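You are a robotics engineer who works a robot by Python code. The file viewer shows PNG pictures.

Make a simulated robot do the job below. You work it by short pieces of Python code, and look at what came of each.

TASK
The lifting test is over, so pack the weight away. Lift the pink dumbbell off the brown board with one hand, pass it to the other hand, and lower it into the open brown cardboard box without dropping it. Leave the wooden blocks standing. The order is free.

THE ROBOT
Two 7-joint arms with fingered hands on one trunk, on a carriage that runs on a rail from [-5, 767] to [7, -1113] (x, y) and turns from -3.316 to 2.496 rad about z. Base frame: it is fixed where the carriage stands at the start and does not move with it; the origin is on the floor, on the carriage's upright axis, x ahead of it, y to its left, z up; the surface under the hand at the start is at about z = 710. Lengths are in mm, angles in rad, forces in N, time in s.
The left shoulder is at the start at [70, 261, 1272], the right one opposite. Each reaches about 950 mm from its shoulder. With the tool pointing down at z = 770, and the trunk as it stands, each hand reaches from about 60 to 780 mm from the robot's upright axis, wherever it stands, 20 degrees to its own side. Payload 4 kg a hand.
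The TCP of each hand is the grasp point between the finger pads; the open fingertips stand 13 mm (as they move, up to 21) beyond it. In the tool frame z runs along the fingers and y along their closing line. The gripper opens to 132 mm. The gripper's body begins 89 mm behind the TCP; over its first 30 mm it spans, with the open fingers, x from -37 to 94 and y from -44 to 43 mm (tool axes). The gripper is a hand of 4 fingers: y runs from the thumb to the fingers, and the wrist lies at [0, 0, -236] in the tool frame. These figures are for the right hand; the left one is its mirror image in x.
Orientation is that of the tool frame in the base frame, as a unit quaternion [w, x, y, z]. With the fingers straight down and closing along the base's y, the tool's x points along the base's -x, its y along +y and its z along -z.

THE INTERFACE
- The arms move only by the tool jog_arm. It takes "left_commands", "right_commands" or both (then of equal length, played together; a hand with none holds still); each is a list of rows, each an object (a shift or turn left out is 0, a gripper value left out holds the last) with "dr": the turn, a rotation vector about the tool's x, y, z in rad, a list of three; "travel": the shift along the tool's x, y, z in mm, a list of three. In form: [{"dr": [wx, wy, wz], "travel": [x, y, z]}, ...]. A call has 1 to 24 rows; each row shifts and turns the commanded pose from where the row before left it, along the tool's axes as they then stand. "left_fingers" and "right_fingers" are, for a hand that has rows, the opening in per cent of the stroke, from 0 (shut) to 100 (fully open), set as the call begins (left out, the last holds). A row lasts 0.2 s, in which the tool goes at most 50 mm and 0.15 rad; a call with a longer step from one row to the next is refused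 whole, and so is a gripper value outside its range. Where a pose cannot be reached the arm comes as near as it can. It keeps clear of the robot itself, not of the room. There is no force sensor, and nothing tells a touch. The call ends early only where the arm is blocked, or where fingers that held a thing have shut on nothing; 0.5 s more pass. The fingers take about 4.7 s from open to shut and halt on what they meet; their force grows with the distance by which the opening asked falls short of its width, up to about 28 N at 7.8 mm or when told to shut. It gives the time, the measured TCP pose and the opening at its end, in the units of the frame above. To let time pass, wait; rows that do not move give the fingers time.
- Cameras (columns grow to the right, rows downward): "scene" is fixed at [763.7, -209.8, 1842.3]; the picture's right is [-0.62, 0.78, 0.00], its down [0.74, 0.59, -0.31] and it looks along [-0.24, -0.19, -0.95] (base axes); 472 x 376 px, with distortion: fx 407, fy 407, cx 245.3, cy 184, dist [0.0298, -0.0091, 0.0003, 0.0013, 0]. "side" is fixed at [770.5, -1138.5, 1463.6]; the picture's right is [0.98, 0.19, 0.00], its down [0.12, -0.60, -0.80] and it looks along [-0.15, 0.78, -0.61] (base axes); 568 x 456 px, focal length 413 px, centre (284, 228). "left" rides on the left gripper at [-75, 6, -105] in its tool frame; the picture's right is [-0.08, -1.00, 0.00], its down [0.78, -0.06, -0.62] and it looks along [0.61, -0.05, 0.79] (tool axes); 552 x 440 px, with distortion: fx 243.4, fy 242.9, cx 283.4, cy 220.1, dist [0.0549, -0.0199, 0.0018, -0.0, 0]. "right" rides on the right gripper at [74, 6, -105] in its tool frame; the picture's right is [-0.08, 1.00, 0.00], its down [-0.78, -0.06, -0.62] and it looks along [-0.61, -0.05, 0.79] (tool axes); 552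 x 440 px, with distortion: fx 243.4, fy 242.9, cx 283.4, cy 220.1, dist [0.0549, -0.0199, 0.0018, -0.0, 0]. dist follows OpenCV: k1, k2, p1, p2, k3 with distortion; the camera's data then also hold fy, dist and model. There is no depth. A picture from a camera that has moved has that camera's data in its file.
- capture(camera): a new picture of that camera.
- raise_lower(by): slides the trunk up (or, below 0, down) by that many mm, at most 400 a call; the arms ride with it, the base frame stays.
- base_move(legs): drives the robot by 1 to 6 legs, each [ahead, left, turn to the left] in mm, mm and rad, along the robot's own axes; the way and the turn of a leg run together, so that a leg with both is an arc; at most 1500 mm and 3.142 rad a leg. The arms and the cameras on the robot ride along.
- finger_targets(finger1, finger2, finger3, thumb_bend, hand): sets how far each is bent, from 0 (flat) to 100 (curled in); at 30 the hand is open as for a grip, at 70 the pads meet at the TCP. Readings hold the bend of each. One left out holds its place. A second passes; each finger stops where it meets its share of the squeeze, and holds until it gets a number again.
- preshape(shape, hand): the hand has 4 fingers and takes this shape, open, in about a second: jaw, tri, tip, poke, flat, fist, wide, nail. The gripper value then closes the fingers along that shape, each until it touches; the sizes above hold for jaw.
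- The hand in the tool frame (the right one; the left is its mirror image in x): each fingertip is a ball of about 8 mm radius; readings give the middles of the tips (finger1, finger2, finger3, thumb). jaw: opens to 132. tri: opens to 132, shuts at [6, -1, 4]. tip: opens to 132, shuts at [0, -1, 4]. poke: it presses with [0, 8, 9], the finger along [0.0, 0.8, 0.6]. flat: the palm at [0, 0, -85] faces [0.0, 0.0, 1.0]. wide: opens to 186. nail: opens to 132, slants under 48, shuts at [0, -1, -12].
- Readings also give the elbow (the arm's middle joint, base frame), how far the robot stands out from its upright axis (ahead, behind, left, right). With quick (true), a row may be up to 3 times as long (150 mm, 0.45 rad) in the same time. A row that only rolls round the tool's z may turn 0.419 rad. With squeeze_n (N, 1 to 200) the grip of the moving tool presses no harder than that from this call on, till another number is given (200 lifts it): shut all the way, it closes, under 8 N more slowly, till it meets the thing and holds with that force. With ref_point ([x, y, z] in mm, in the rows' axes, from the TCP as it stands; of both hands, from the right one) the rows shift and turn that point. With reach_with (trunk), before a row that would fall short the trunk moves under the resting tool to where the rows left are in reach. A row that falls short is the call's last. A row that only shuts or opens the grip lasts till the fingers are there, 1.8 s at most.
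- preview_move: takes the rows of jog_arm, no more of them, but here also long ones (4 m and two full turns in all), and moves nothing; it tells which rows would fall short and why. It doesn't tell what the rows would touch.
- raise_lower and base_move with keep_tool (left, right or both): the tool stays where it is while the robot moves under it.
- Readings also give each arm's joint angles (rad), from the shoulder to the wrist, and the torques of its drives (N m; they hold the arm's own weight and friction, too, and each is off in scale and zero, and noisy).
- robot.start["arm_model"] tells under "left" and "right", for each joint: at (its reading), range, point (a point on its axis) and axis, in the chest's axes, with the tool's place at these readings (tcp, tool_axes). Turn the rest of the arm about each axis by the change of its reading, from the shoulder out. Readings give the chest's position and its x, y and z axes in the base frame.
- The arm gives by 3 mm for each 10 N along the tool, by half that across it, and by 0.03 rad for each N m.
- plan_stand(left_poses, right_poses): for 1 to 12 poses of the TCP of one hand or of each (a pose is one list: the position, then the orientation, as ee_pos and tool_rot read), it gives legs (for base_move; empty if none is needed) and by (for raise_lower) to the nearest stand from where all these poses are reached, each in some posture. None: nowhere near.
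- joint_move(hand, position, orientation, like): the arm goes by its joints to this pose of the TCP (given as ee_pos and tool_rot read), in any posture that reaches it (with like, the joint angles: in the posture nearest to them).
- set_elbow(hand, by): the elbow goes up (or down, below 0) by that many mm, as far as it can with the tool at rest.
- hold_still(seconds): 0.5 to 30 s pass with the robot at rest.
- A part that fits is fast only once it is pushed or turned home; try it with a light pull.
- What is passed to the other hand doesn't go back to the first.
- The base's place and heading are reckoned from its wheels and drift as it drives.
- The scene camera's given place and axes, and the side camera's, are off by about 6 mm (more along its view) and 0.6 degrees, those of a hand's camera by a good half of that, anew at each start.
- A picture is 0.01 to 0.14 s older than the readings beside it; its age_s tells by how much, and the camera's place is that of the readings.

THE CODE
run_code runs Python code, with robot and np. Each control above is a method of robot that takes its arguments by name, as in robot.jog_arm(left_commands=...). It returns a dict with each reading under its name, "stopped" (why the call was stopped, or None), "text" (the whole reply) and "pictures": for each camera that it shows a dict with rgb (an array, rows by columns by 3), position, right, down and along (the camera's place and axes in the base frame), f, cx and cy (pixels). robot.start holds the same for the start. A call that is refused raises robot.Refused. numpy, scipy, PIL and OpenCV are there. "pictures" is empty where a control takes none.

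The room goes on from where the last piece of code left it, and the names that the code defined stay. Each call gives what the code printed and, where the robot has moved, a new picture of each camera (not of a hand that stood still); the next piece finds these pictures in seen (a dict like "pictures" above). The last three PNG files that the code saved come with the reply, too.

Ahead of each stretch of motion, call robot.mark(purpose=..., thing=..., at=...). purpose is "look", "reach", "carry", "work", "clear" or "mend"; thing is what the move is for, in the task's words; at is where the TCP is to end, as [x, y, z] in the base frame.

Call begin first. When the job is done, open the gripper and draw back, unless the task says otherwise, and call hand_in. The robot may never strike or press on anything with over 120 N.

Request:
begin()

```text
The code runs in /workdir/runs/start0.
time_s: 0.0
left_ee_pos: [481.6, -47.3, 1184.3]
left_tool_rot: [0.0, 0.0, 1.0, 0.0]
left_grip_width: 131.5
left_shape: jaw
left_bend: [30.0, 30.0, 30.0, 30.0]
left_fingertips: [[-23.1, 73.8, 4.9], [0.1, 74.1, 4.5], [22.9, 74.5, 4.6], [0.2, -75.9, 3.3]]
left_joint angles: [1.822, 0.124, -1.499, 1.41, -1.339, 1.71, -0.258]
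left_joint torques: [20.27, 2.95, 7.48, -2.59, 0.77, -0.1, -0.05]
left_elbow: [431.4, 275.5, 1368.3]
right_ee_pos: [399.4, -439.8, 1062.5]
right_tool_rot: [0.0, 0.001, 1.0, 0.001]
right_grip_width: 131.8
right_shape: jaw
right_bend: [30.0, 30.0, 30.0, 30.0]
right_fingertips: [[23.2, 73.5, 5.3], [-0.1, 73.5, 5.0], [-22.9, 74.0, 4.4], [-0.2, -74.7, 3.5]]
right_joint angles: [0.611, 1.412, -0.436, 2.007, -1.614, 1.789, 2.082]
right_joint torques: [8.35, 14.07, 8.31, -0.22, 0.86, -0.15, -0.32]
right_elbow: [133.5, -627.3, 1228.6]
trunk travel left (down, up): [-749.0, 191.0]
robot x, y, heading: [-3.0, -1.2, 0.002]
stands out: [589.0, 219.0, 978.0, 1323.0]
chest position: [-0.9, 0.2, 1273.4]
chest axes: [[1.0, 0.0, 0.0], [0.0, 1.0, 0.0], [0.0, 0.0, 1.0]]
at 0 s; pictures: scene, right, left, side
```

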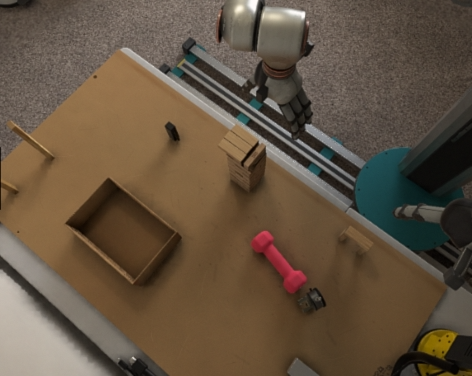

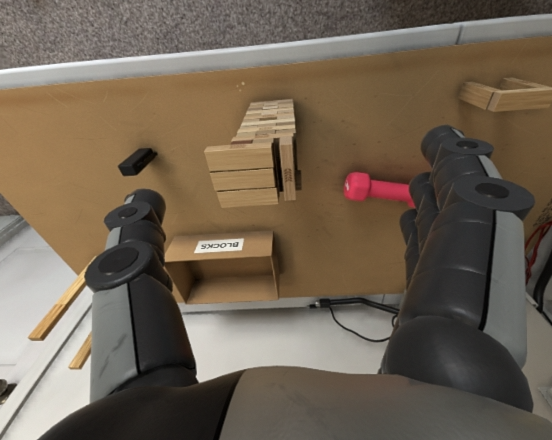

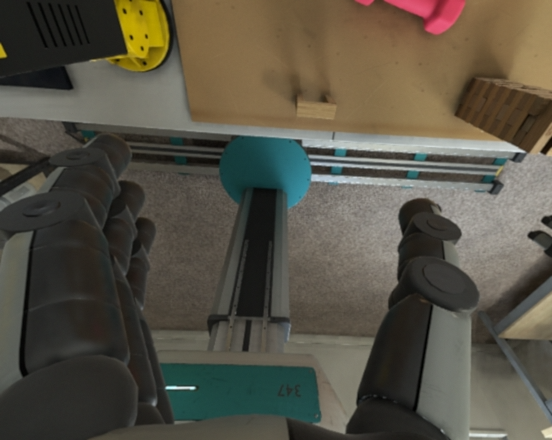

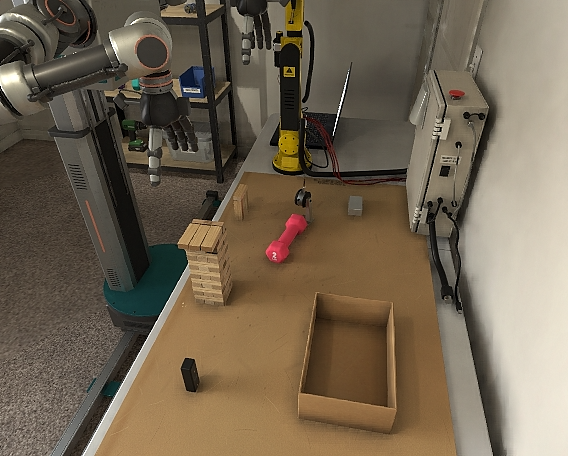

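```python
from PIL import Image
import cv2, json
print(robot.start.keys())
P=robot.start['pictures']
for k,v in P.items():
    print(k,{a:(b if a!='rgb' else b.shape) for a,b in v.items()})
print(json.dumps(robot.start['arm_model'],default=str))
def save(p,name,box=None,s=3):
    im=Image.fromarray(p['rgb'])
    if box: im=im.crop(box)
    im=im.resize((int(im.width*s),int(im.height*s)),Image.BICUBIC); im.save(name)
save(P['scene'],'a.png',s=3); save(P['side'],'b.png',s=2.5); save(P['right'],'c.png',s=2.5)
```

```text
dict_keys(['stopped', 'text', 'time_s', 'left_ee_pos', 'left_tool_rot', 'left_grip_width', 'left_shape', 'left_bend', 'left_fingertips', 'left_joint angles', 'left_joint torques', 'left_elbow', 'right_ee_pos', 'right_tool_rot', 'right_grip_width', 'right_shape', 'right_bend', 'right_fingertips', 'right_joint angles', 'right_joint torques', 'right_elbow', 'trunk travel left (down, up)', 'robot x, y, heading', 'stands out', 'chest position', 'chest axes', 'pictures', 'arm_model'])
scene {'position': array([ 763.7, -209.8, 1842.3]), 'right': array([-0.6249,  0.7807,  0.    ]), 'down': array([ 0.7431,  0.5948, -0.3066]), 'along': array([-0.2394, -0.1916, -0.9518]), 'f': 407.0, 'cx': 245.3, 'cy': 184.0, 'fy': 407.0, 'dist': array([ 0.0298, -0.0091,  0.0003,  0.0013,  0.    ]), 'model': 'radial', 'age_s': 0.101, 'rgb': (376, 472, 3)}
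right {'position': array([ 325.9, -434.8, 1166.6]), 'right': array([0.0775, 0.997 , 0.0015]), 'down': array([ 0.7846, -0.0619,  0.6169]), 'along': array([ 0.6151, -0.0467, -0.787 ]), 'f': 243.4, 'cx': 283.4, 'cy': 220.1, 'fy': 242.9, 'dist': array([ 0.0549, -0.0199,  0.0018, -0.    ,  0.    ]), 'model': 'radial', 'age_s': 0.03, 'rgb': (440, 552, 3)}
left {'position': array([ 557.9,  -42.1, 1288.8]), 'right': array([ 7.670e-02, -9.971e-01,  8.000e-04]), 'down': array([-0.7846, -0.0599,  0.6172]), 'along': array([-0.6154, -0.048 , -0.7868]), 'f': 243.4, 'cx': 283.4, 'cy': 220.1, 'fy': 242.9, 'dist': array([ 0.0549, -0.0199,  0.0018, -0.    ,  0.    ]), 'model': 'radial', 'age_s': 0.029, 'rgb': (440, 552, 3)}
side {'position': array([  770.5, -1138.5,  1463.6]), 'right': array([0.9818, 0.19  , 0.    ]), 'down': array([ 0.1153, -0.5954, -0.7951]), 'along': array([-0.1511,  0.7806, -0.6065]), 'f': 412.7, 'cx': 284.0, 'cy': 228.0, 'age_s': 0.07, 'rgb': (456, 568, 3)}
{"left": {"at": [1.82177, 0.12444, -1.49837, 1.41075, -1.33919, 1.71007, -0.25883], "range": [[-1.15192, 2.96706], [-0.40143, 2.56563], [-2.56563, 2.56563], [0.03491, 2.51327], [-2.86234, 2.86234], [-2.00713, 2.00713], [-3.00197, 3.00197]], "point": [[70.0, 187.9, 0.0], [70.0, 261.0, 0.0], [177.4, 274.9, 27.6], [431.3, 276.3, 95.0], [487.4, 183.8, 116.8], [481.8, -47.8, 148.0], [481.8, -47.8, 93.0]], "axis": [[0.0, -1.0, 0.0], [-0.2484, 0.0, 0.9687], [-0.9612, -0.1242, -0.2465], [0.2565, -0.0718, -0.9639], [-0.2539, 0.9572, -0.1388], [0.9666, 0.2563, 0.0], [0.0, 0.0, 1.0]], "slides": [false, false, false, false, false, false, false], "tcp": [481.8, -47.8, -88.4], "tool_axes": [[-1.0, -0.0004, 0.0], [-0.0004, 1.0, 0.0], [0.0, 0.0, -1.0]]}, "right": {"at": [0.61104, 1.41127, -0.43616, 2.00748, -1.61426, 1.78931, 2.08288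], "range": [[-1.15192, 2.96706], [-0.40143, 2.56563], [-2.56563, 2.56563], [0.03491, 2.51327], [-2.86234, 2.86234], [-2.00713, 2.00713], [-3.00197, 3.00197]], "point": [[70.0, -188.0, 0.0], [70.0, -261.1, 0.0], [80.2, -371.4, -14.6], [134.7, -626.8, -42.9], [240.3, -603.4, -21.3], [399.8, -439.4, 27.4], [399.8, -439.4, -27.6]], "axis": [[0.0, -1.0, 0.0], [-0.819, 0.0, -0.5738], [0.0912, -0.9873, -0.1301], [-0.1675, -0.144, 0.9753], [0.851, 0.4784, 0.2168], [-0.4901, 0.8717, 0.0], [0.0, 0.0, -1.0]], "slides": [false, false, false, false, false, false, false], "tcp": [399.8, -439.4, -209.0], "tool_axes": [[-1.0, -0.0001, 0.0], [-0.0001, 1.0, 0.0], [0.0, 0.0, -1.0]]}}
at 0 s; pictures: a.png, b.png, c.png
```

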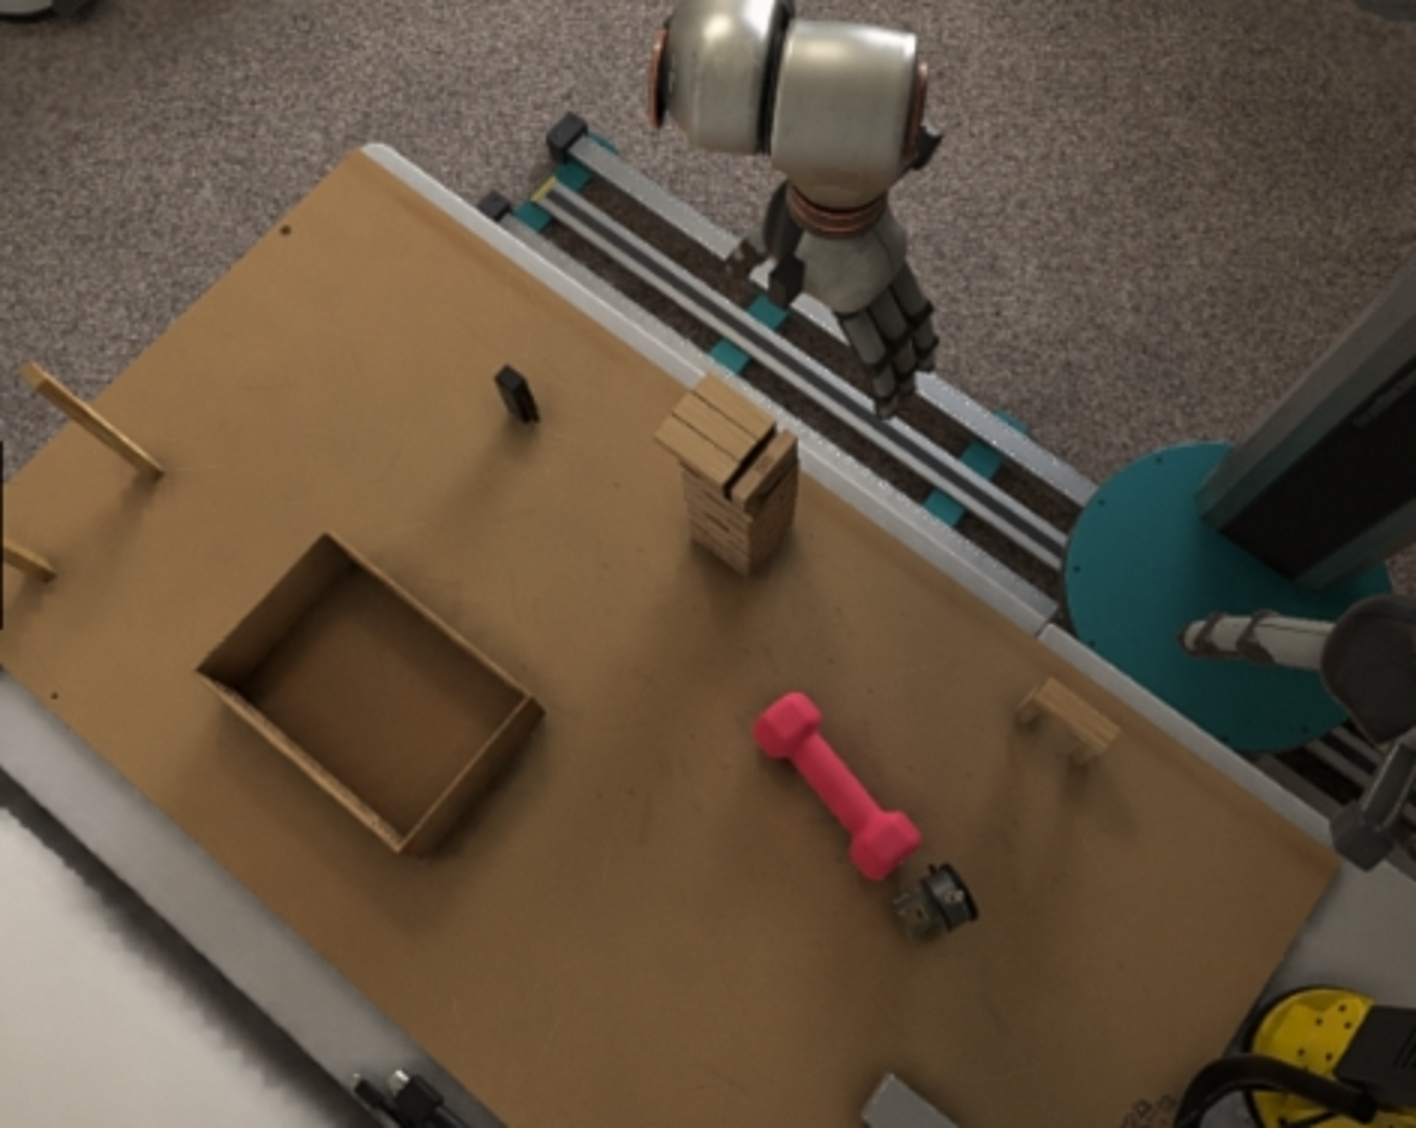

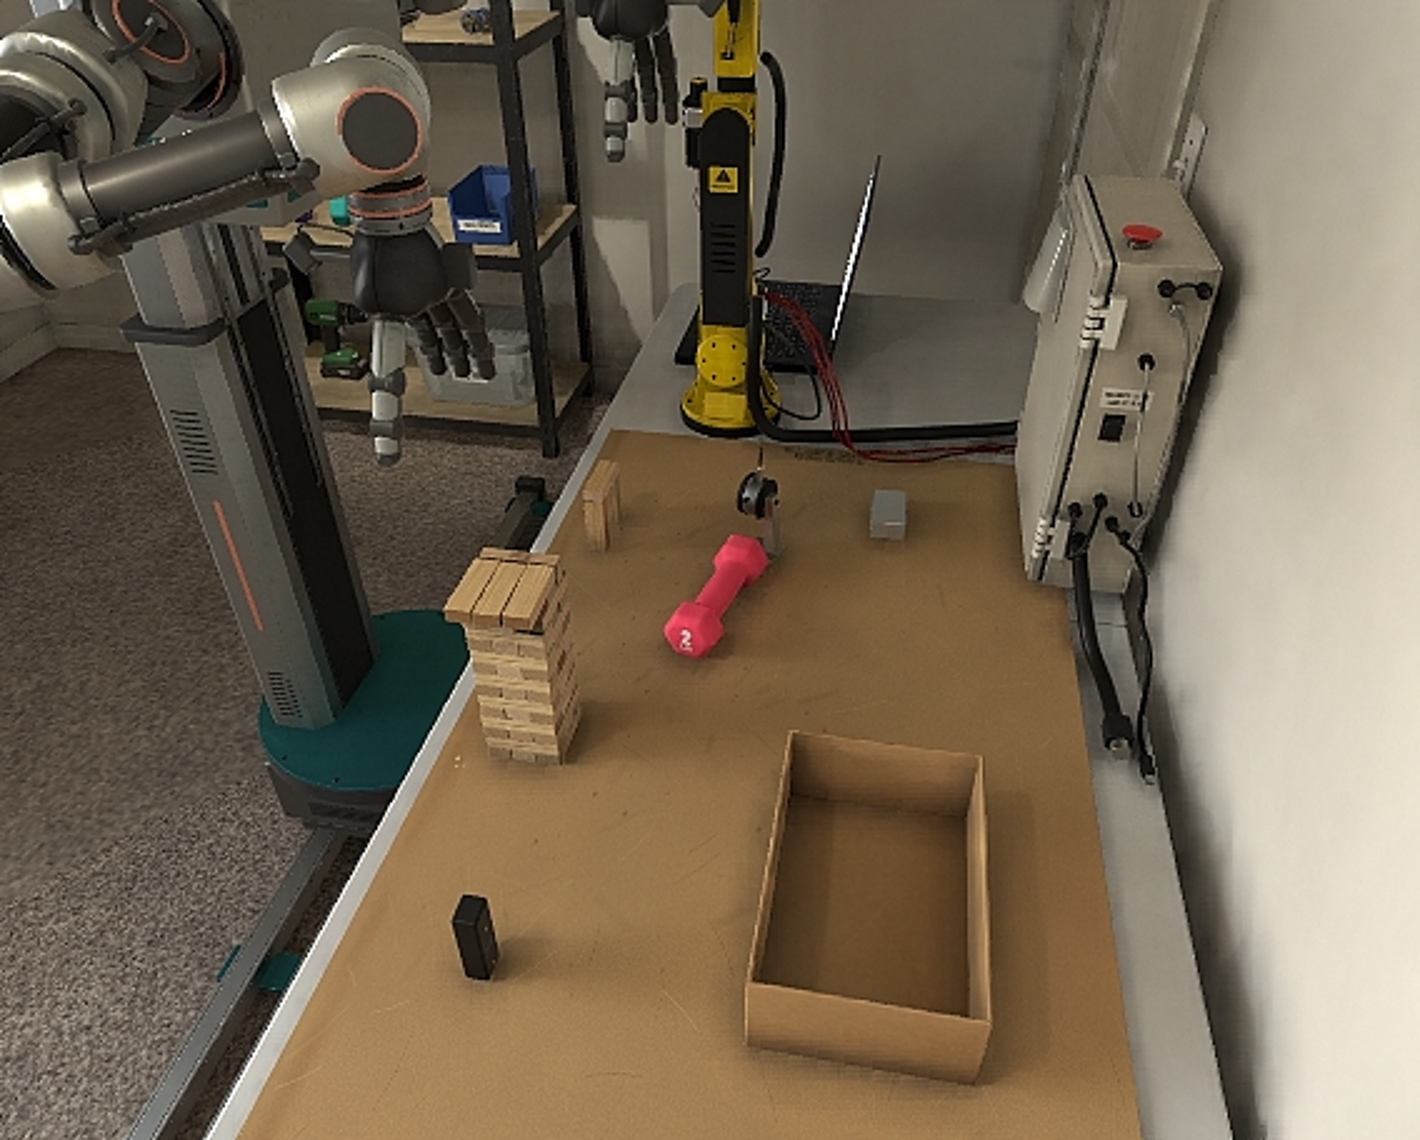

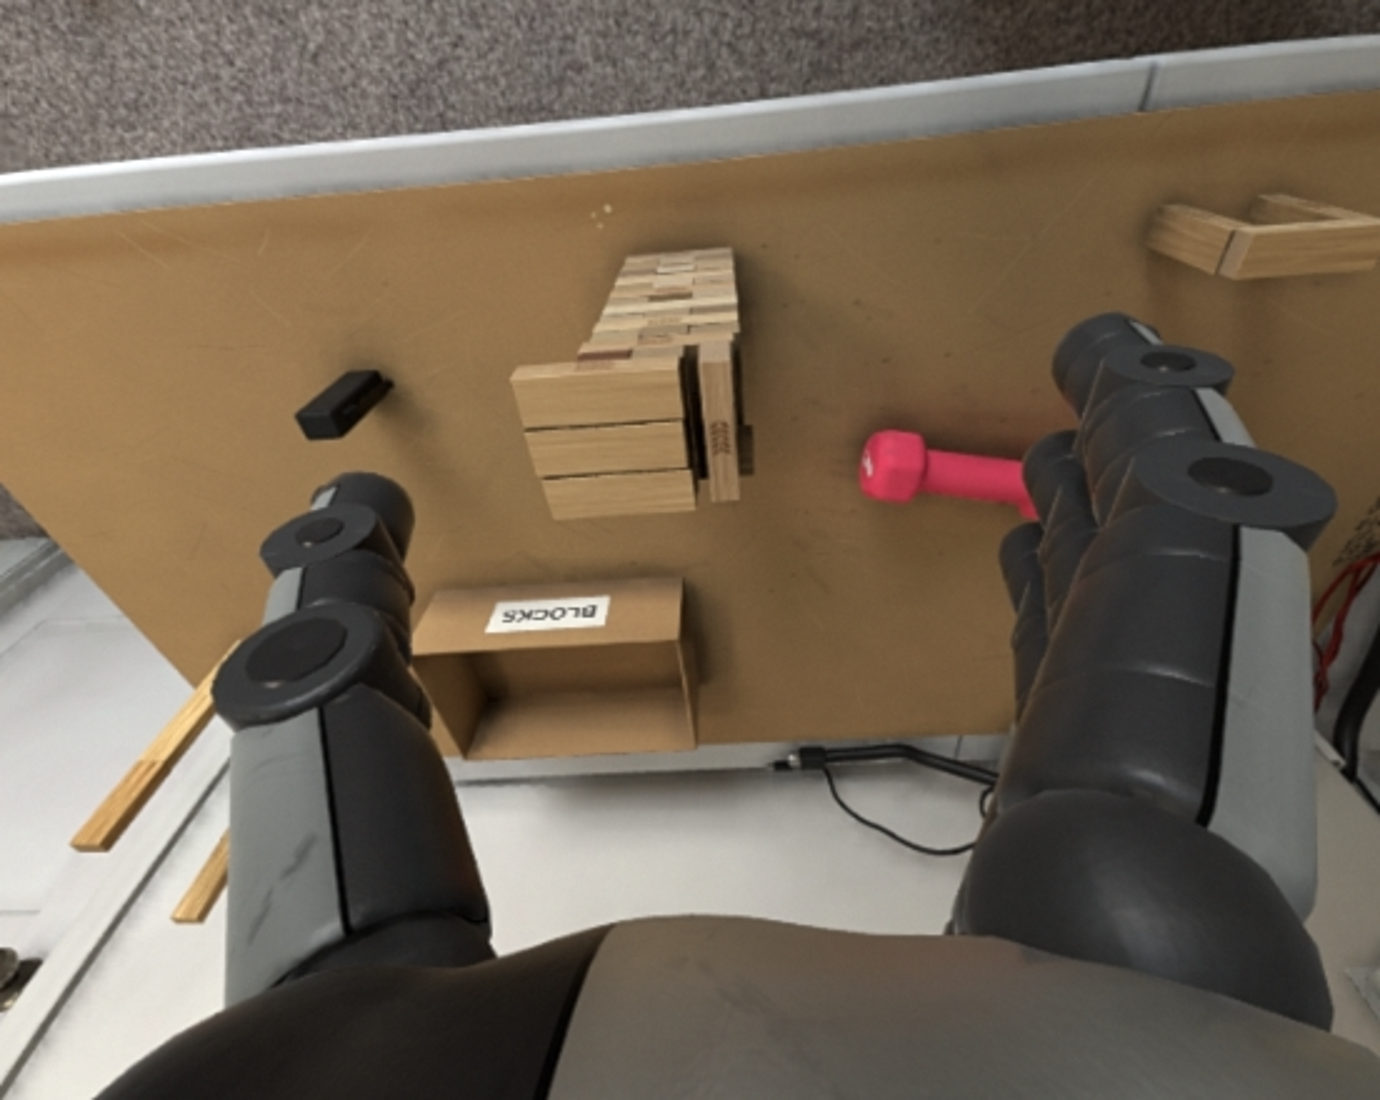

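```python
save(P['scene'],'a.png',box=(235,215,345,325),s=10); save(P['side'],'b.png',box=(240,170,350,280),s=10); save(P['left'],'c.png',box=(330,0,500,80),s=8)
```

```text
at 0 s; pictures: a.png, b.png, c.png
```

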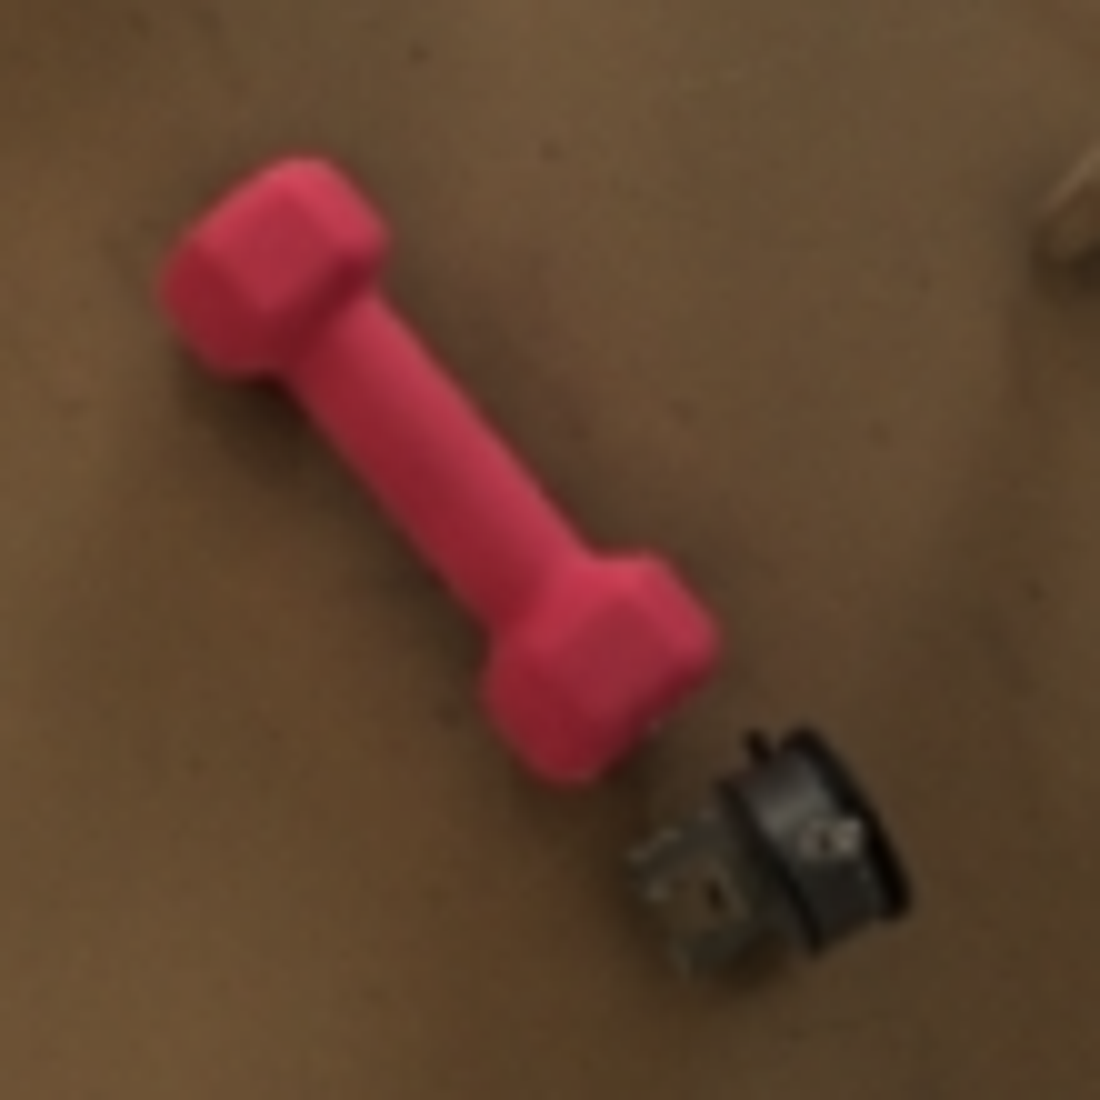

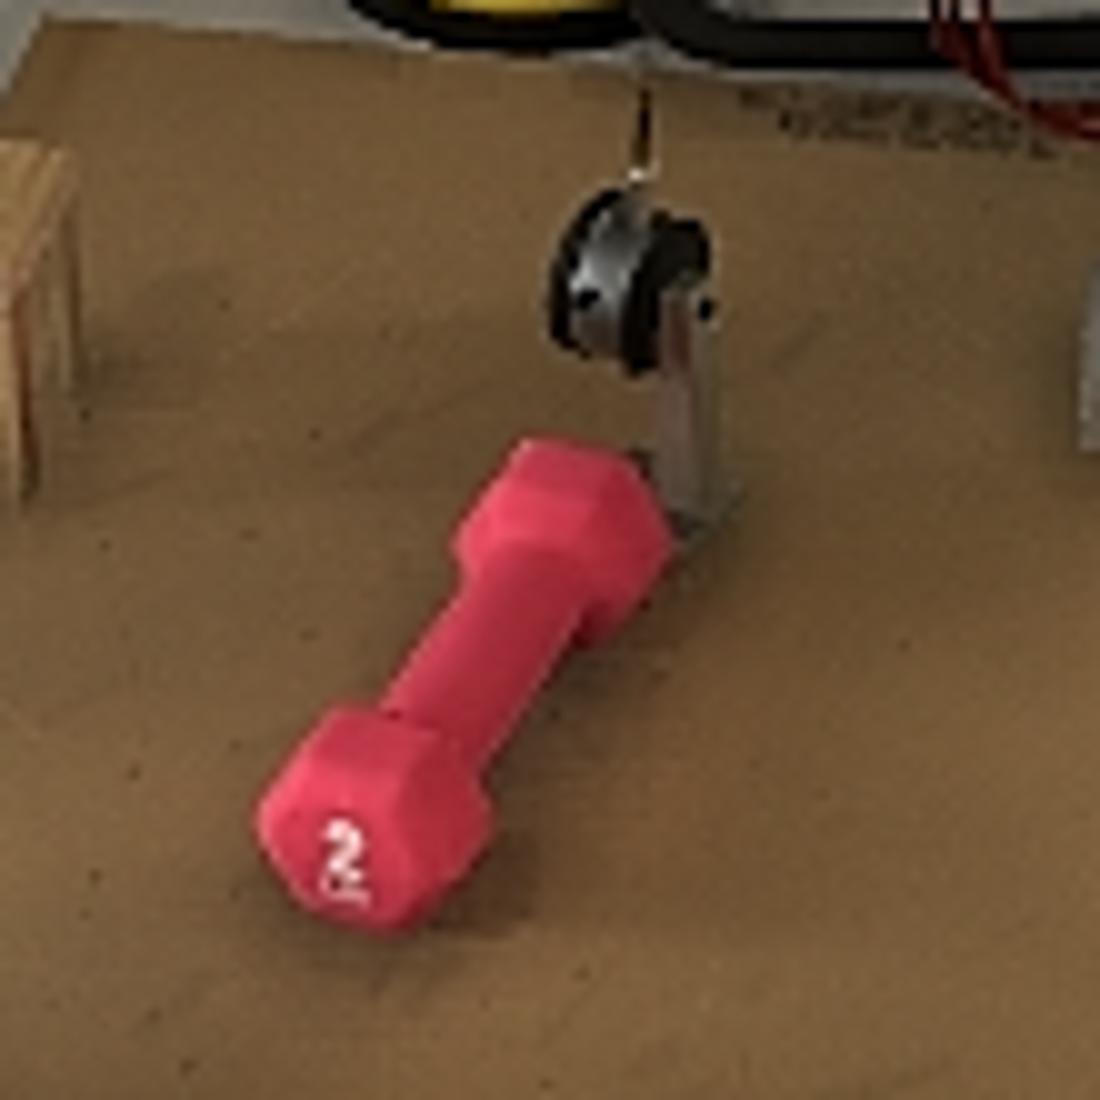

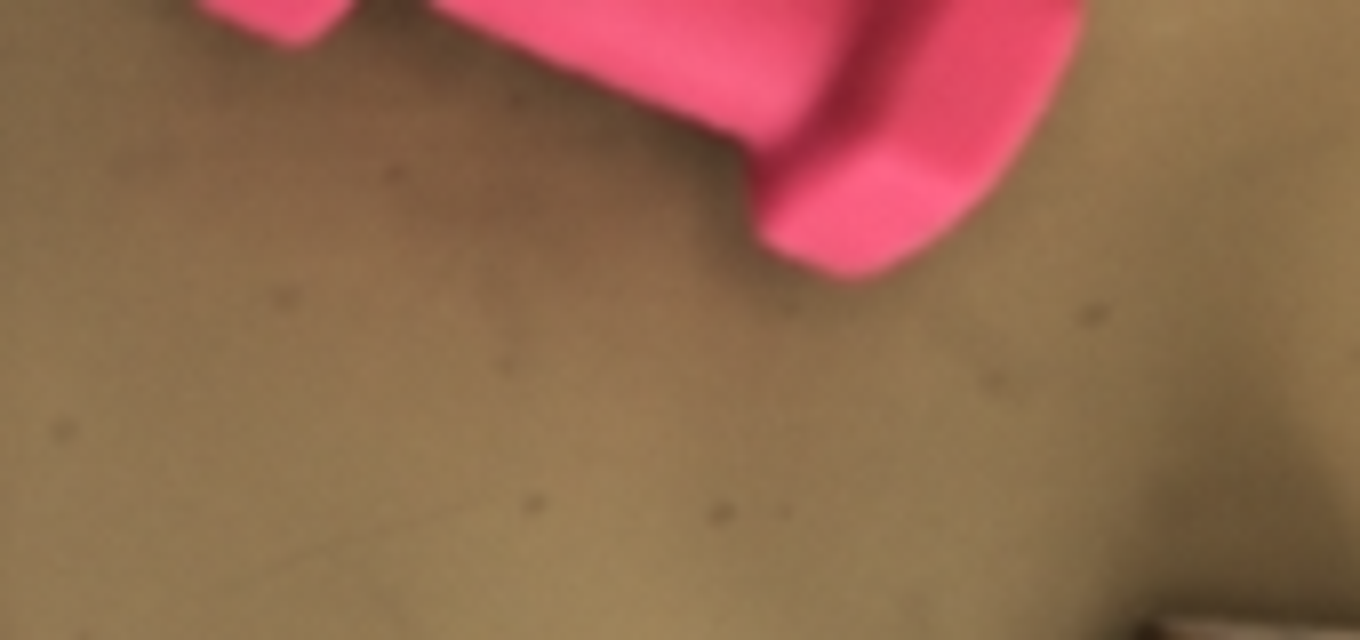

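```python
from scipy.spatial.transform import Rotation as Rot, Slerp
from scipy.optimize import least_squares
np.set_printoptions(precision=3,suppress=True,linewidth=160)
def K(p): return np.array([[p['f'],0,p['cx']],[0,p.get('fy',p['f']),p['cy']],[0,0,1.]])
def D(p): return np.array(p.get('dist',np.zeros(5)),float)
def RC(p): return np.array([p['right'],p['down'],p['along']],float)
def ray(p,uv):
    n=cv2.undistortPoints(np.array([[uv]],float),K(p),D(p))[0,0]
    d=RC(p).T@np.array([n[0],n[1],1]); return np.array(p['position'],float),d/np.linalg.norm(d)
def proj(p,X):
    X=np.atleast_2d(np.array(X,float)); c=(X-p['position'])@RC(p).T
    return cv2.projectPoints(c,np.zeros(3),np.zeros(3),K(p),D(p))[0][:,0]
def onz(p,uv,z):
    o,d=ray(p,uv); return o+d*(z-o[2])/d[2]
def tri(*obs):
    A=np.zeros((3,3));b=np.zeros(3);R=[ray(p,uv) for p,uv in obs]
    for o,d in R:
        M=np.eye(3)-np.outer(d,d);A+=M;b+=M@o
    X=np.linalg.solve(A,b)
    return X,[round(float(np.linalg.norm(np.cross(X-o,d))),1) for o,d in R]
S,Sd,Rr,Ll=P['scene'],P['side'],P['right'],P['left']
s=lambda u,v:(S,(u/3-.5,v/3-.5)); d=lambda u,v:(Sd,(u/2.5-.5,v/2.5-.5)); r=lambda u,v:(Rr,(u/2.5-.5,v/2.5-.5))
print('box near-left rim',tri(s(532,694),d(792,731),r(680,641)))
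print('box far-left rim',tri(s(401,851),d(982,756),r(695,749)))
print('box far-right rim',tri(s(197,668),d(991,1022),r(465,758)))
print('box near-right rim',tri(s(327,533),d(748,982)))
print('box bottom near-left',tri(s(545,712),r(682,577)))
print('box bottom',onz(*d(748,1045),710),onz(*d(977,1082),710))
print('tower top corners',tri(s(656,436),d(531,618),r(555,519)),tri(s(709,375),d(444,608),r(512,378)))
print('tower bottom',onz(*s(748,575),710),onz(*d(562,765),710),onz(*d(489,757),710),onz(*r(730,249),710),onz(*r(627,256),710))
print('board corner',tri(s(1340,866),d(610,430)))
print('dial tip',tri((S,(235+84.5-.5,215+83.5-.5)),(Sd,(240+64.5-.5,170+9-.5))))
print('dial ',tri((S,(235+81-.5,215+84-.5)),(Sd,(240+62-.5,170+28-.5))))
print('head1 top',tri((S,(235+26.5-.5,215+24.5-.5)),(Sd,(240+37.5-.5,170+74-.5))))
print('head2 top',tri((S,(235+61.5-.5,215+65.5-.5)),(Sd,(240+56-.5,170+46.5-.5))))
print('arch top',tri(s(1076,716),d(601,478)))
print('black',tri(s(510,378),d(471,908),r(318,424)))
print('stick',tri(s(33,372),r(90,845)), onz(*s(158,472),710),onz(*s(50,575),710))
print('grey',onz(*d(888,540),710))
print('yellow base',onz(*d(730,415),710))
print('cabinet',onz(*d(1030,580),710),onz(*d(1015,465),710),onz(*d(1140,595),710))
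```

```text
box near-left rim (array([ 715.643, -486.743,  789.476]), [6.8, 3.0, 5.1])
box far-left rim (array([ 882.576, -486.036,  787.562]), [7.6, 2.7, 7.2])
box far-right rim (array([ 881.915, -732.977,  785.181]), [6.4, 6.2, 5.1])
box near-right rim (array([ 717.337, -730.328,  779.011]), [1.1, 1.1])
box bottom near-left (array([ 713.216, -486.845,  707.238]), [5.2, 5.2])
box bottom [ 721.49 -739.84  710.  ] [ 890.206 -735.518  710.   ]
tower top corners (array([ 495.099, -519.449,  912.847]), [6.9, 3.0, 6.5]) (array([ 421.65 , -520.795,  912.268]), [6.5, 0.6, 6.2])
tower bottom [ 489.567 -416.044  710.   ] [ 499.821 -499.069  710.   ] [ 426.864 -502.683  710.   ] [ 422.341 -427.822  710.   ] [ 421.3  -498.38  710.  ]
board corner (array([363.417, 171.   , 690.651]), [1.6, 1.6])
dial tip (array([626.89 , -99.312, 847.04 ]), [2.0, 2.0])
dial  (array([622.463, -97.962, 779.166]), [0.6, 0.6])
head1 top (array([ 586.972, -298.498,  755.79 ]), [1.7, 1.7])
head2 top (array([ 614.28 , -161.612,  754.223]), [1.6, 1.6])
arch top (array([429.628, -99.727, 781.613]), [0.9, 0.9])
black (array([ 496.512, -709.316,  779.239]), [5.1, 3.4, 5.1])
stick (array([ 771.943, -952.924,  917.716]), [1.8, 1.8]) [ 771.513 -939.179  710.   ] [ 909.375 -940.943  710.   ]
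grey [788.098 -63.019 710.   ]
yellow base [536.835 216.835 710.   ]
cabinet [ 958.759 -113.31   710.   ] [951.597 151.234 710.   ] [1083.55  -118.285  710.   ]
at 0 s; pictures: none, as the robot has not moved
```

```python
def q2R(q): return Rot.from_quat([q[1],q[2],q[3],q[0]]).as_matrix()
def R2q(R):
    q=Rot.from_matrix(R).as_quat(); return [float(q[3]),float(q[0]),float(q[1]),float(q[2])]
st=robot.start
def pose(st,h): return np.array(st[h+'_ee_pos'],float),q2R(st[h+'_tool_rot'])
def ontoolx(p,uv,x,pos,R):
    o,dd=ray(p,uv); o=R.T@(o-pos); dd=R.T@dd
    return o+dd*(x-o[0])/dd[0]
pr,Rr_=pose(st,'right')
for n,uv,xs in [('f pip',(1230,476),(33,35)),('f dip',(1168,361),(32,34)),('t pip',(297,652),(11,13)),('t dip',(320,533),(10,12))]:
    for x in xs: print(n,ontoolx(*r(*uv),x,pr,Rr_))
for n,uv,x in [('f pip edge',(1122,470),34),('f pip edge',(1336,500),34),('f dip e',(1112,355),33),('f dip e',(1233,372),33),('t pip e',(215,690),12),('t pip e',(382,630),12),('t dip e',(262,552),11),('t dip e',(377,520),11)]:
    print(n,ontoolx(*r(*uv),x,pr,Rr_))
print(proj(Rr,[pr+Rr_@np.array(t) for t in st['right_fingertips']])*2.5)
save(Sd,'a.png',box=(100,50,220,200),s=8); save(S,'b.png',box=(225,40,335,150),s=10); save(Ll,'c.png',s=2.5)
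```

```text
f pip [ 33.     59.979 -44.056]
f pip [ 35.     57.268 -47.02 ]
f dip [32.    72.987 -9.752]
f dip [ 34.     69.715 -14.297]
t pip [ 11.    -59.885 -41.975]
t pip [ 13.    -57.807 -43.962]
t dip [ 10.    -73.473  -9.999]
t dip [ 12.    -71.    -12.962]
f pip edge [ 34.     48.883 -42.949]
f pip edge [ 34.     65.139 -51.016]
f dip e [33.    65.282 -8.086]
f dip e [ 33.     77.02  -17.559]
t pip e [ 12.    -66.547 -49.176]
t pip e [ 12.    -48.154 -39.504]
t dip e [ 11.    -80.123 -16.41 ]
t dip e [ 11.    -63.033  -8.263]
[[1101.982  376.156]
 [1065.54   485.055]
 [1040.501  570.777]
 [ 367.258  532.94 ]]
at 0 s; pictures: a.png, b.png, c.png
```

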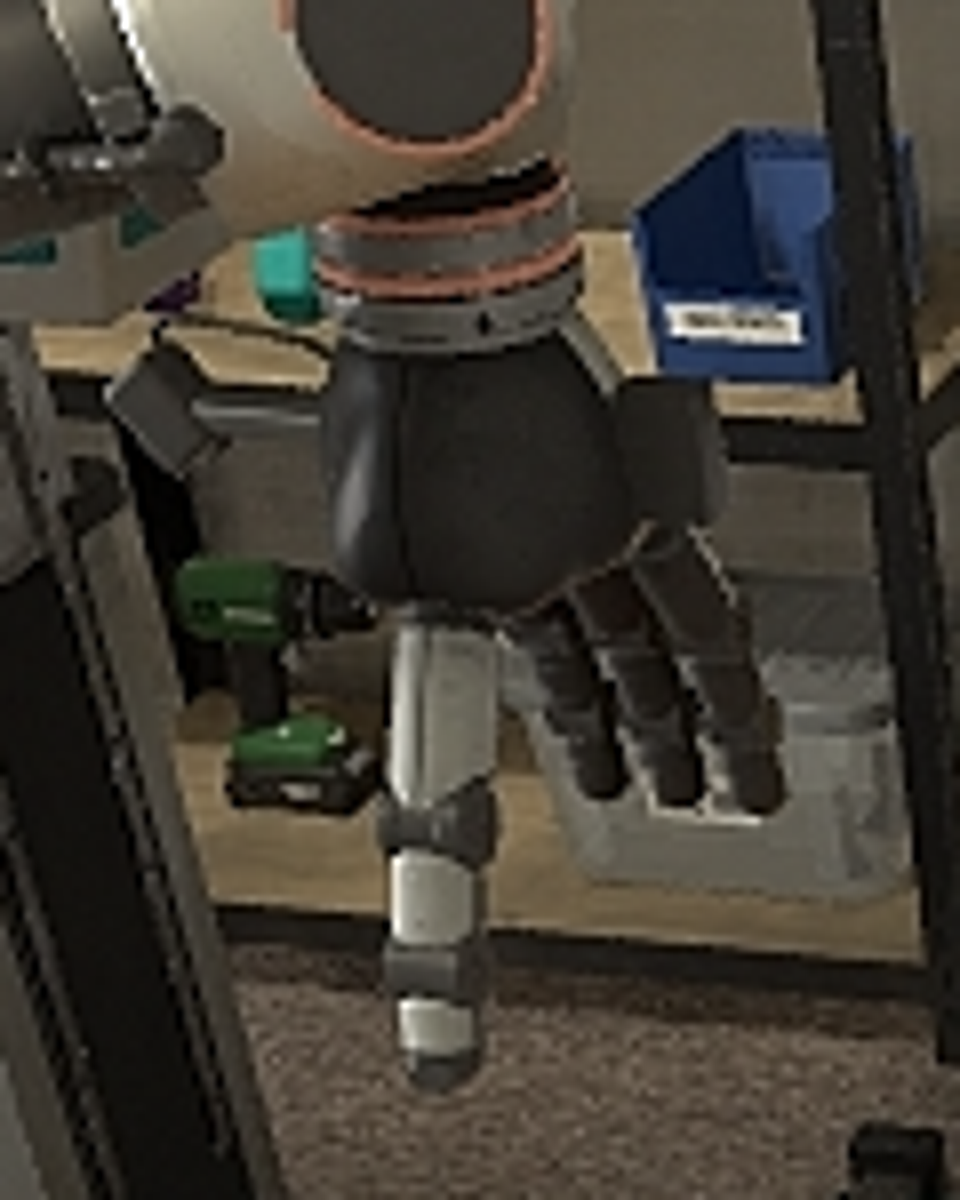

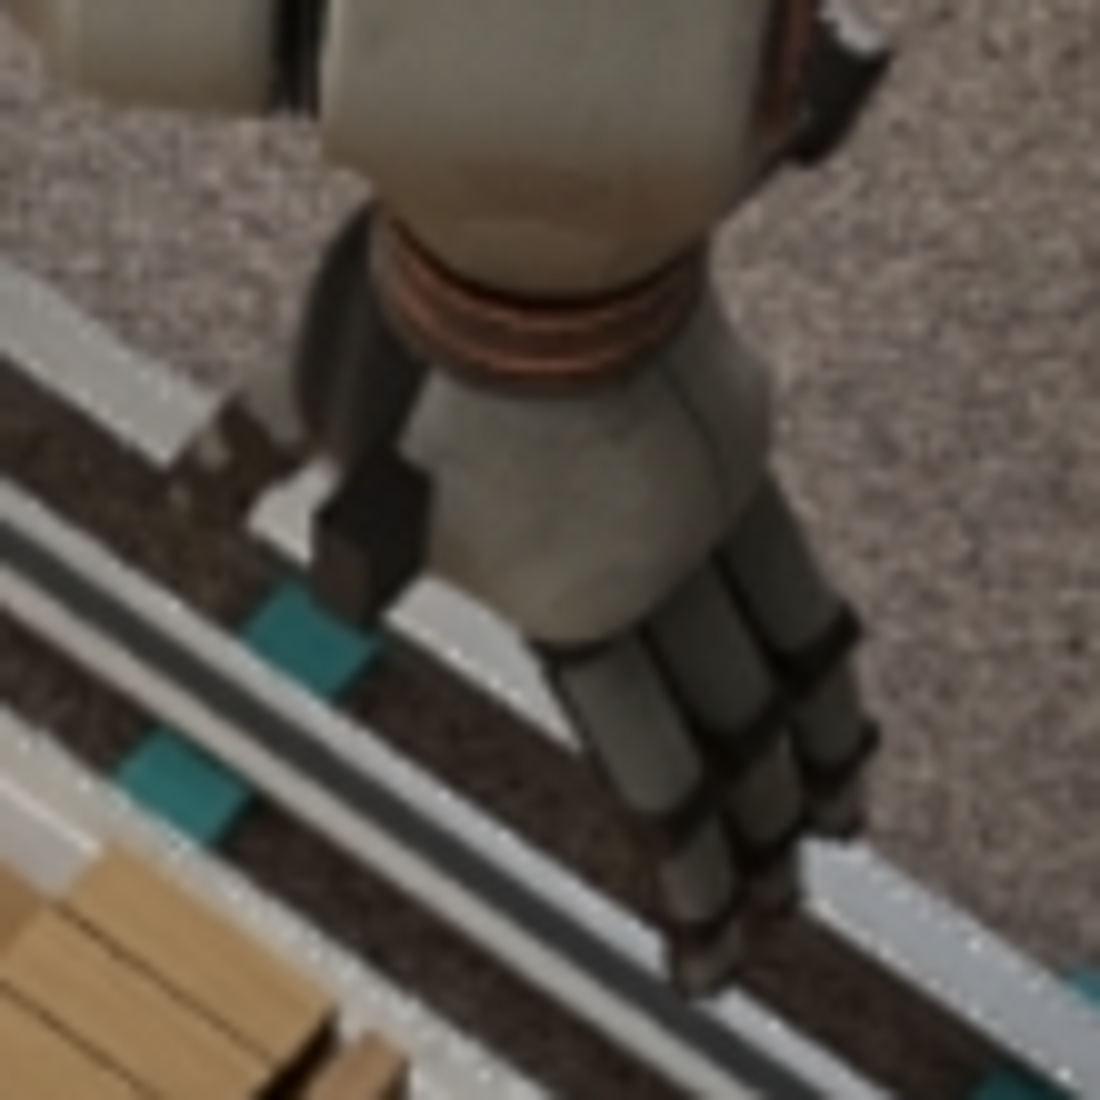

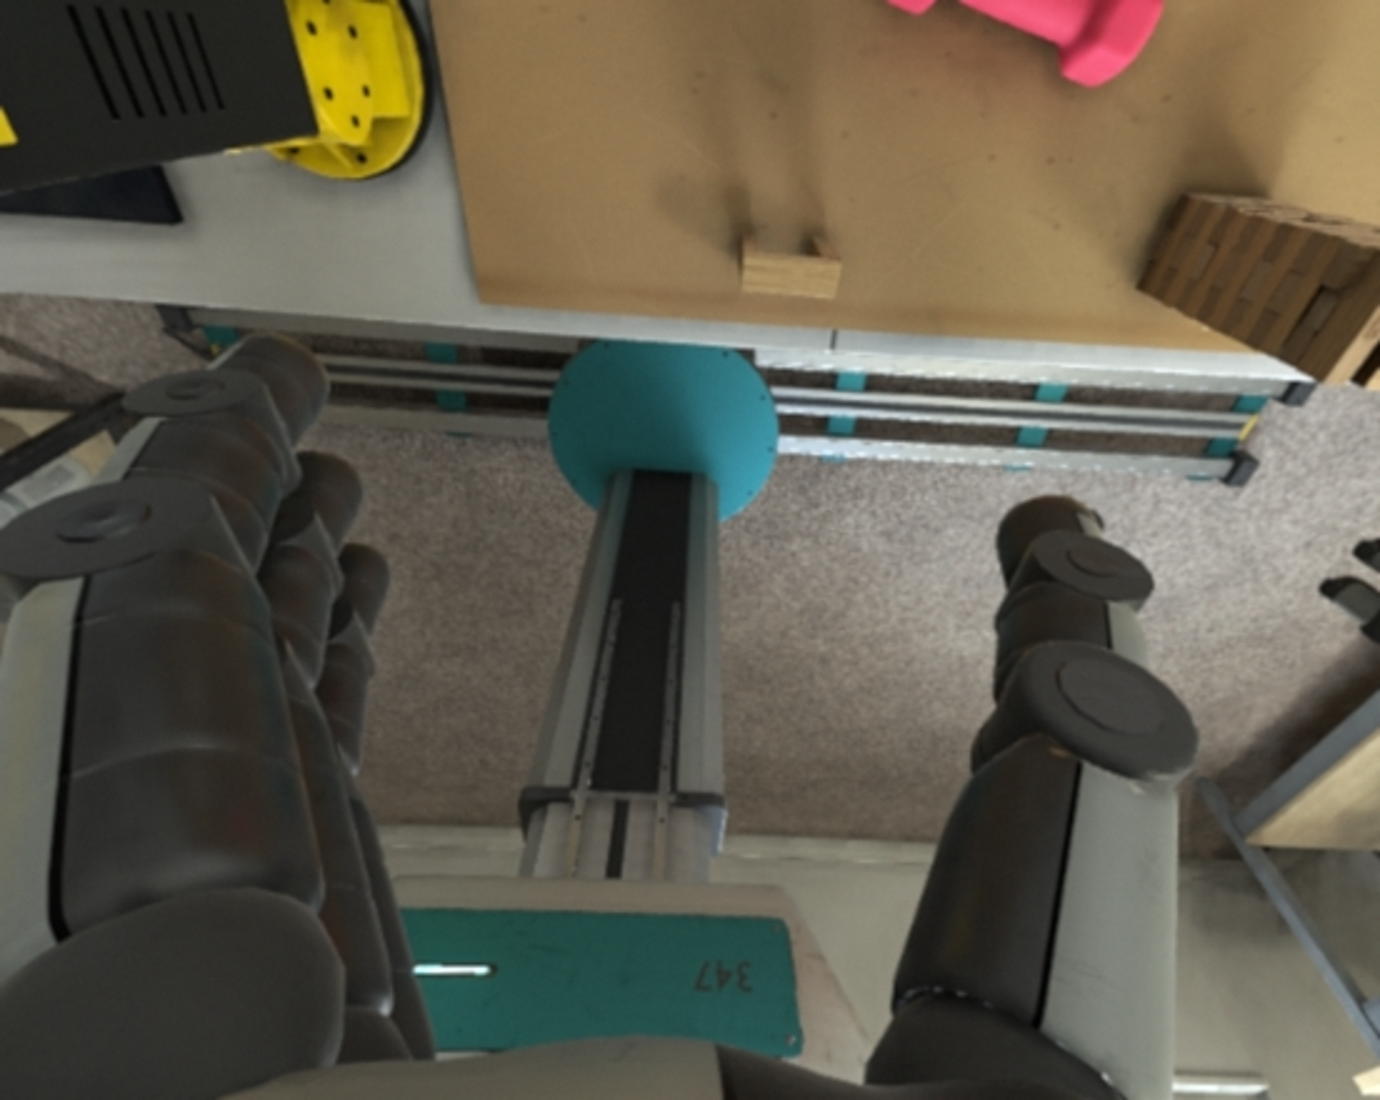

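```python
from scipy.spatial import ConvexHull
from scipy import ndimage as ndi
def pinkness(rgb):
    a=rgb.astype(float); return (a[...,0]-2*a[...,1]+a[...,2])/(a.sum(-1)+30)
def contour(p,thr=0.2,up=4,step=3):
    m=cv2.resize(pinkness(p['rgb']).astype(np.float32),None,fx=up,fy=up,interpolation=cv2.INTER_CUBIC)
    b=(m>thr).astype(np.uint8)
    cs,_=cv2.findContours(b,cv2.RETR_EXTERNAL,cv2.CHAIN_APPROX_NONE)
    cs=[c[:,0] for c in cs if cv2.contourArea(c)>30*up*up]
    pts=(np.vstack(cs)[::step]+.5)/up-.5
    H,W=p['rgb'].shape[:2]
    return pts[(pts[:,0]>1)&(pts[:,1]>1)&(pts[:,0]<W-2)&(pts[:,1]<H-2)]
def parts(sh):
    L,h,rh,Rc,c1,c2,re=sh
    a=np.linspace(0,2*np.pi,24,endpoint=False)
    ring=lambda s_,r_:np.c_[np.full(len(a),s_),r_*np.cos(a),r_*np.sin(a)]
    hx=[]
    for k in range(6):
        for da in(-.5,0,.5):
            t=k*np.pi/3; hx.append([(Rc-5)*np.cos(t)+5*np.cos(t+da),(Rc-5)*np.sin(t)+5*np.sin(t+da)])
    hx=np.array(hx); hexr=lambda s_:np.c_[np.full(len(hx),s_),hx]
    head=np.vstack([ring(h,rh),hexr(h+c1),hexr(L-c2),ring(L,re)])
    return [np.vstack([ring(-h-3,rh),ring(h+3,rh)]),head,head*[-1,1,1]]
def sdpoly(poly,pts):
    A=poly;B=np.roll(poly,-1,0);E=B-A
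    W=pts[:,None]-A[None]; t=np.clip((W*E).sum(-1)/((E*E).sum(-1)+1e-12),0,1)
    dist=np.linalg.norm(W-t[...,None]*E,axis=-1).min(1)
    ins=((E[None,:,0]*W[...,1]-E[None,:,1]*W[...,0])>=0).all(1)
    return np.where(ins,-dist,dist)
def polys(p,c,R,sh):
    out=[]
    for v in parts(sh):
        uv=proj(p,c+v@R.T); out.append(uv[ConvexHull(uv).vertices])
    return out
def sil(p,c,R,sh,pts): return np.min([sdpoly(q,pts) for q in polys(p,c,R,sh)],0)
def adj(p,e):
    q=dict(p); M=Rot.from_rotvec(e[3:]).as_matrix()
    q['position']=np.array(p['position'])+e[:3]
    for k in('right','down','along'): q[k]=M@np.array(p[k])
    return q
Rz=lambda a:Rot.from_rotvec([0,0,a]).as_matrix()
Rx=lambda a:Rot.from_rotvec([a,0,0]).as_matrix()
Ry=lambda a:Rot.from_rotvec([0,a,0]).as_matrix()
c0=np.array([600,-230,732.]);yaw0=np.arctan2(.981,.196);sh0=np.array([90,50,16,28,10,8,18.])
cams=dict(scene=S,side=Sd,right=Rr,left=Ll)
C={}
for k,p in cams.items():
    uv=proj(p,c0+Rz(yaw0)@np.array([-60,0,0]))[0].astype(int); pk=pinkness(p['rgb'])[max(uv[1],3),uv[0]]
    pts=contour(p,thr=pk*0.5); pts=pts[sil(p,c0,Rz(yaw0),sh0,pts)<12]
    if k=='right': pts=pts[pts[:,0]<405]
    C[k]=pts; print(k,pk,len(pts))
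l=lambda u,v:(Ll,(u/2.5-.5,v/2.5-.5))
name={id(S):'scene',id(Sd):'side',id(Rr):'right',id(Ll):'left'}
feat=[('rimNL',0,[s(532,694),d(792,731),r(680,641)]),('rimFL',0,[s(401,851),d(982,756),r(695,749)]),('rimFR',0,[s(197,668),d(991,1022),r(465,758)]),('rimNR',0,[s(327,533),d(748,982)]),
('boxb',1,[s(545,712),r(682,577)]),('tw1',0,[s(656,436),d(531,618),r(555,519)]),('tw2',0,[s(709,375),d(444,608),r(512,378)]),
('twb1',1,[s(748,575),l(1185,194)]),('twb2',1,[r(730,249),l(1139,287)]),('twb3',1,[d(489,757),r(627,256)]),('corner',1,[s(1340,866),d(610,430),l(479,302)]),
('seam',1,[s(1038,636),r(1143,111),l(834,330)]),('spot1',1,[(S,(235+41.9-.5,215+5.2-.5)),(Ll,(330+1095/8-.5,315/8-.5)),r(859,304)]),('spot2',1,[(S,(235+55-.5,215+15-.5)),(Ll,(330+993/8-.5,380/8-.5))])][:-1]
X0=np.array([tri(*f[2])[0] for f in feat]); 
for f in feat: print(f[0],tri(*f[2]))
ks=list(cams)
def unpack(x): return x[:3],x[3],x[4:11],{k:x[11+6*i:17+6*i]*[1,1,1,1e-3,1e-3,1e-3] for i,k in enumerate(ks)},x[35],x[36:].reshape(-1,3)
def res(x):
    c,yaw,sh,E,zb,X=unpack(x); cc={k:adj(cams[k],E[k]) for k in ks}; out=[]
    for k in ks:
        out.append(sil(cc[k],c,Rz(yaw),sh,C[k])/1.0)
        sg=(4,.007) if k in('scene','side') else (2.5,.004)
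        out.append(E[k][:3]/sg[0]);out.append(E[k][3:]/sg[1])
    for f,Xi in zip(feat,X):
        for p,uv in f[2]: out.append((proj(cc[name[id(p)]],Xi)[0]-uv)/.6)
        if f[1]: out.append([(Xi[2]-zb)/.5])
    out.append([(c[2]-((sh[3]-5)*.866+5)-zb)/.5])
    return np.concatenate(out)
sol=least_squares(res,np.r_[c0,yaw0,sh0,np.zeros(24),708,X0.ravel()],loss='soft_l1',max_nfev=40,x_scale='jac')
c,yaw,sh,E,zb,X=unpack(sol.x)
print(c,np.degrees(yaw),sh,zb,np.sqrt(np.mean(sol.fun**2)))
for k in ks: print(k,E[k][:3],np.degrees(E[k][3:]))
for f,Xi in zip(feat,X): print(f[0],Xi)
```

```text
scene 0.43322475570032576 204
side 0.4296875 173
right 0.4444444444444444 204
left 0.39588100686498856 155
rimNL (array([ 715.643, -486.743,  789.476]), [6.8, 3.0, 5.1])
rimFL (array([ 882.576, -486.036,  787.562]), [7.6, 2.7, 7.2])
rimFR (array([ 881.915, -732.977,  785.181]), [6.4, 6.2, 5.1])
rimNR (array([ 717.337, -730.328,  779.011]), [1.1, 1.1])
boxb (array([ 713.216, -486.845,  707.238]), [5.2, 5.2])
tw1 (array([ 495.099, -519.449,  912.847]), [6.9, 3.0, 6.5])
tw2 (array([ 421.65 , -520.795,  912.268]), [6.5, 0.6, 6.2])
twb1 (array([ 503.06 , -407.518,  749.873]), [3.9, 3.9])
twb2 (array([ 427.233, -430.513,  708.496]), [5.2, 5.2])
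twb3 (array([ 423.413, -498.577,  704.306]), [1.1, 1.1])
corner (array([367.347, 163.741, 694.711]), [5.7, 3.3, 6.5])
seam (array([ 369.248, -170.437,  702.965]), [10.1, 3.8, 6.9])
spot1 (array([ 512.281, -334.225,  728.214]), [33.5, 60.1, 50.1])
[ 605.838 -238.199  737.362] 77.56574374058889 [86.776 42.98  18.247 31.227 13.734  7.238 23.651] 709.6872713121622 2.8631063451301926
scene [ 0.51  -3.919  1.841] [-0.292 -0.256  0.242]
side [-0.697 -1.762 -1.85 ] [ 0.278  0.069 -0.155]
right [3.535 1.248 2.932] [-0.163 -0.061  0.14 ]
left [-3.203  0.625 -2.922] [ 0.101  0.157 -0.156]
rimNL [ 718.979 -490.152  795.705]
rimFL [ 885.072 -488.546  793.551]
rimFR [ 885.487 -735.15   791.937]
rimNR [ 720.233 -736.707  792.796]
boxb [ 719.598 -491.339  709.708]
tw1 [ 499.963 -524.087  918.138]
tw2 [ 425.973 -525.417  918.453]
twb1 [ 497.185 -428.407  709.729]
twb2 [ 426.978 -427.942  709.753]
twb3 [ 426.218 -498.547  709.713]
corner [373.376 153.525 709.634]
seam [ 372.84  -176.08   709.577]
spot1 [ 529.833 -332.581  709.733]
at 0 s; pictures: none, as the robot has not moved
```

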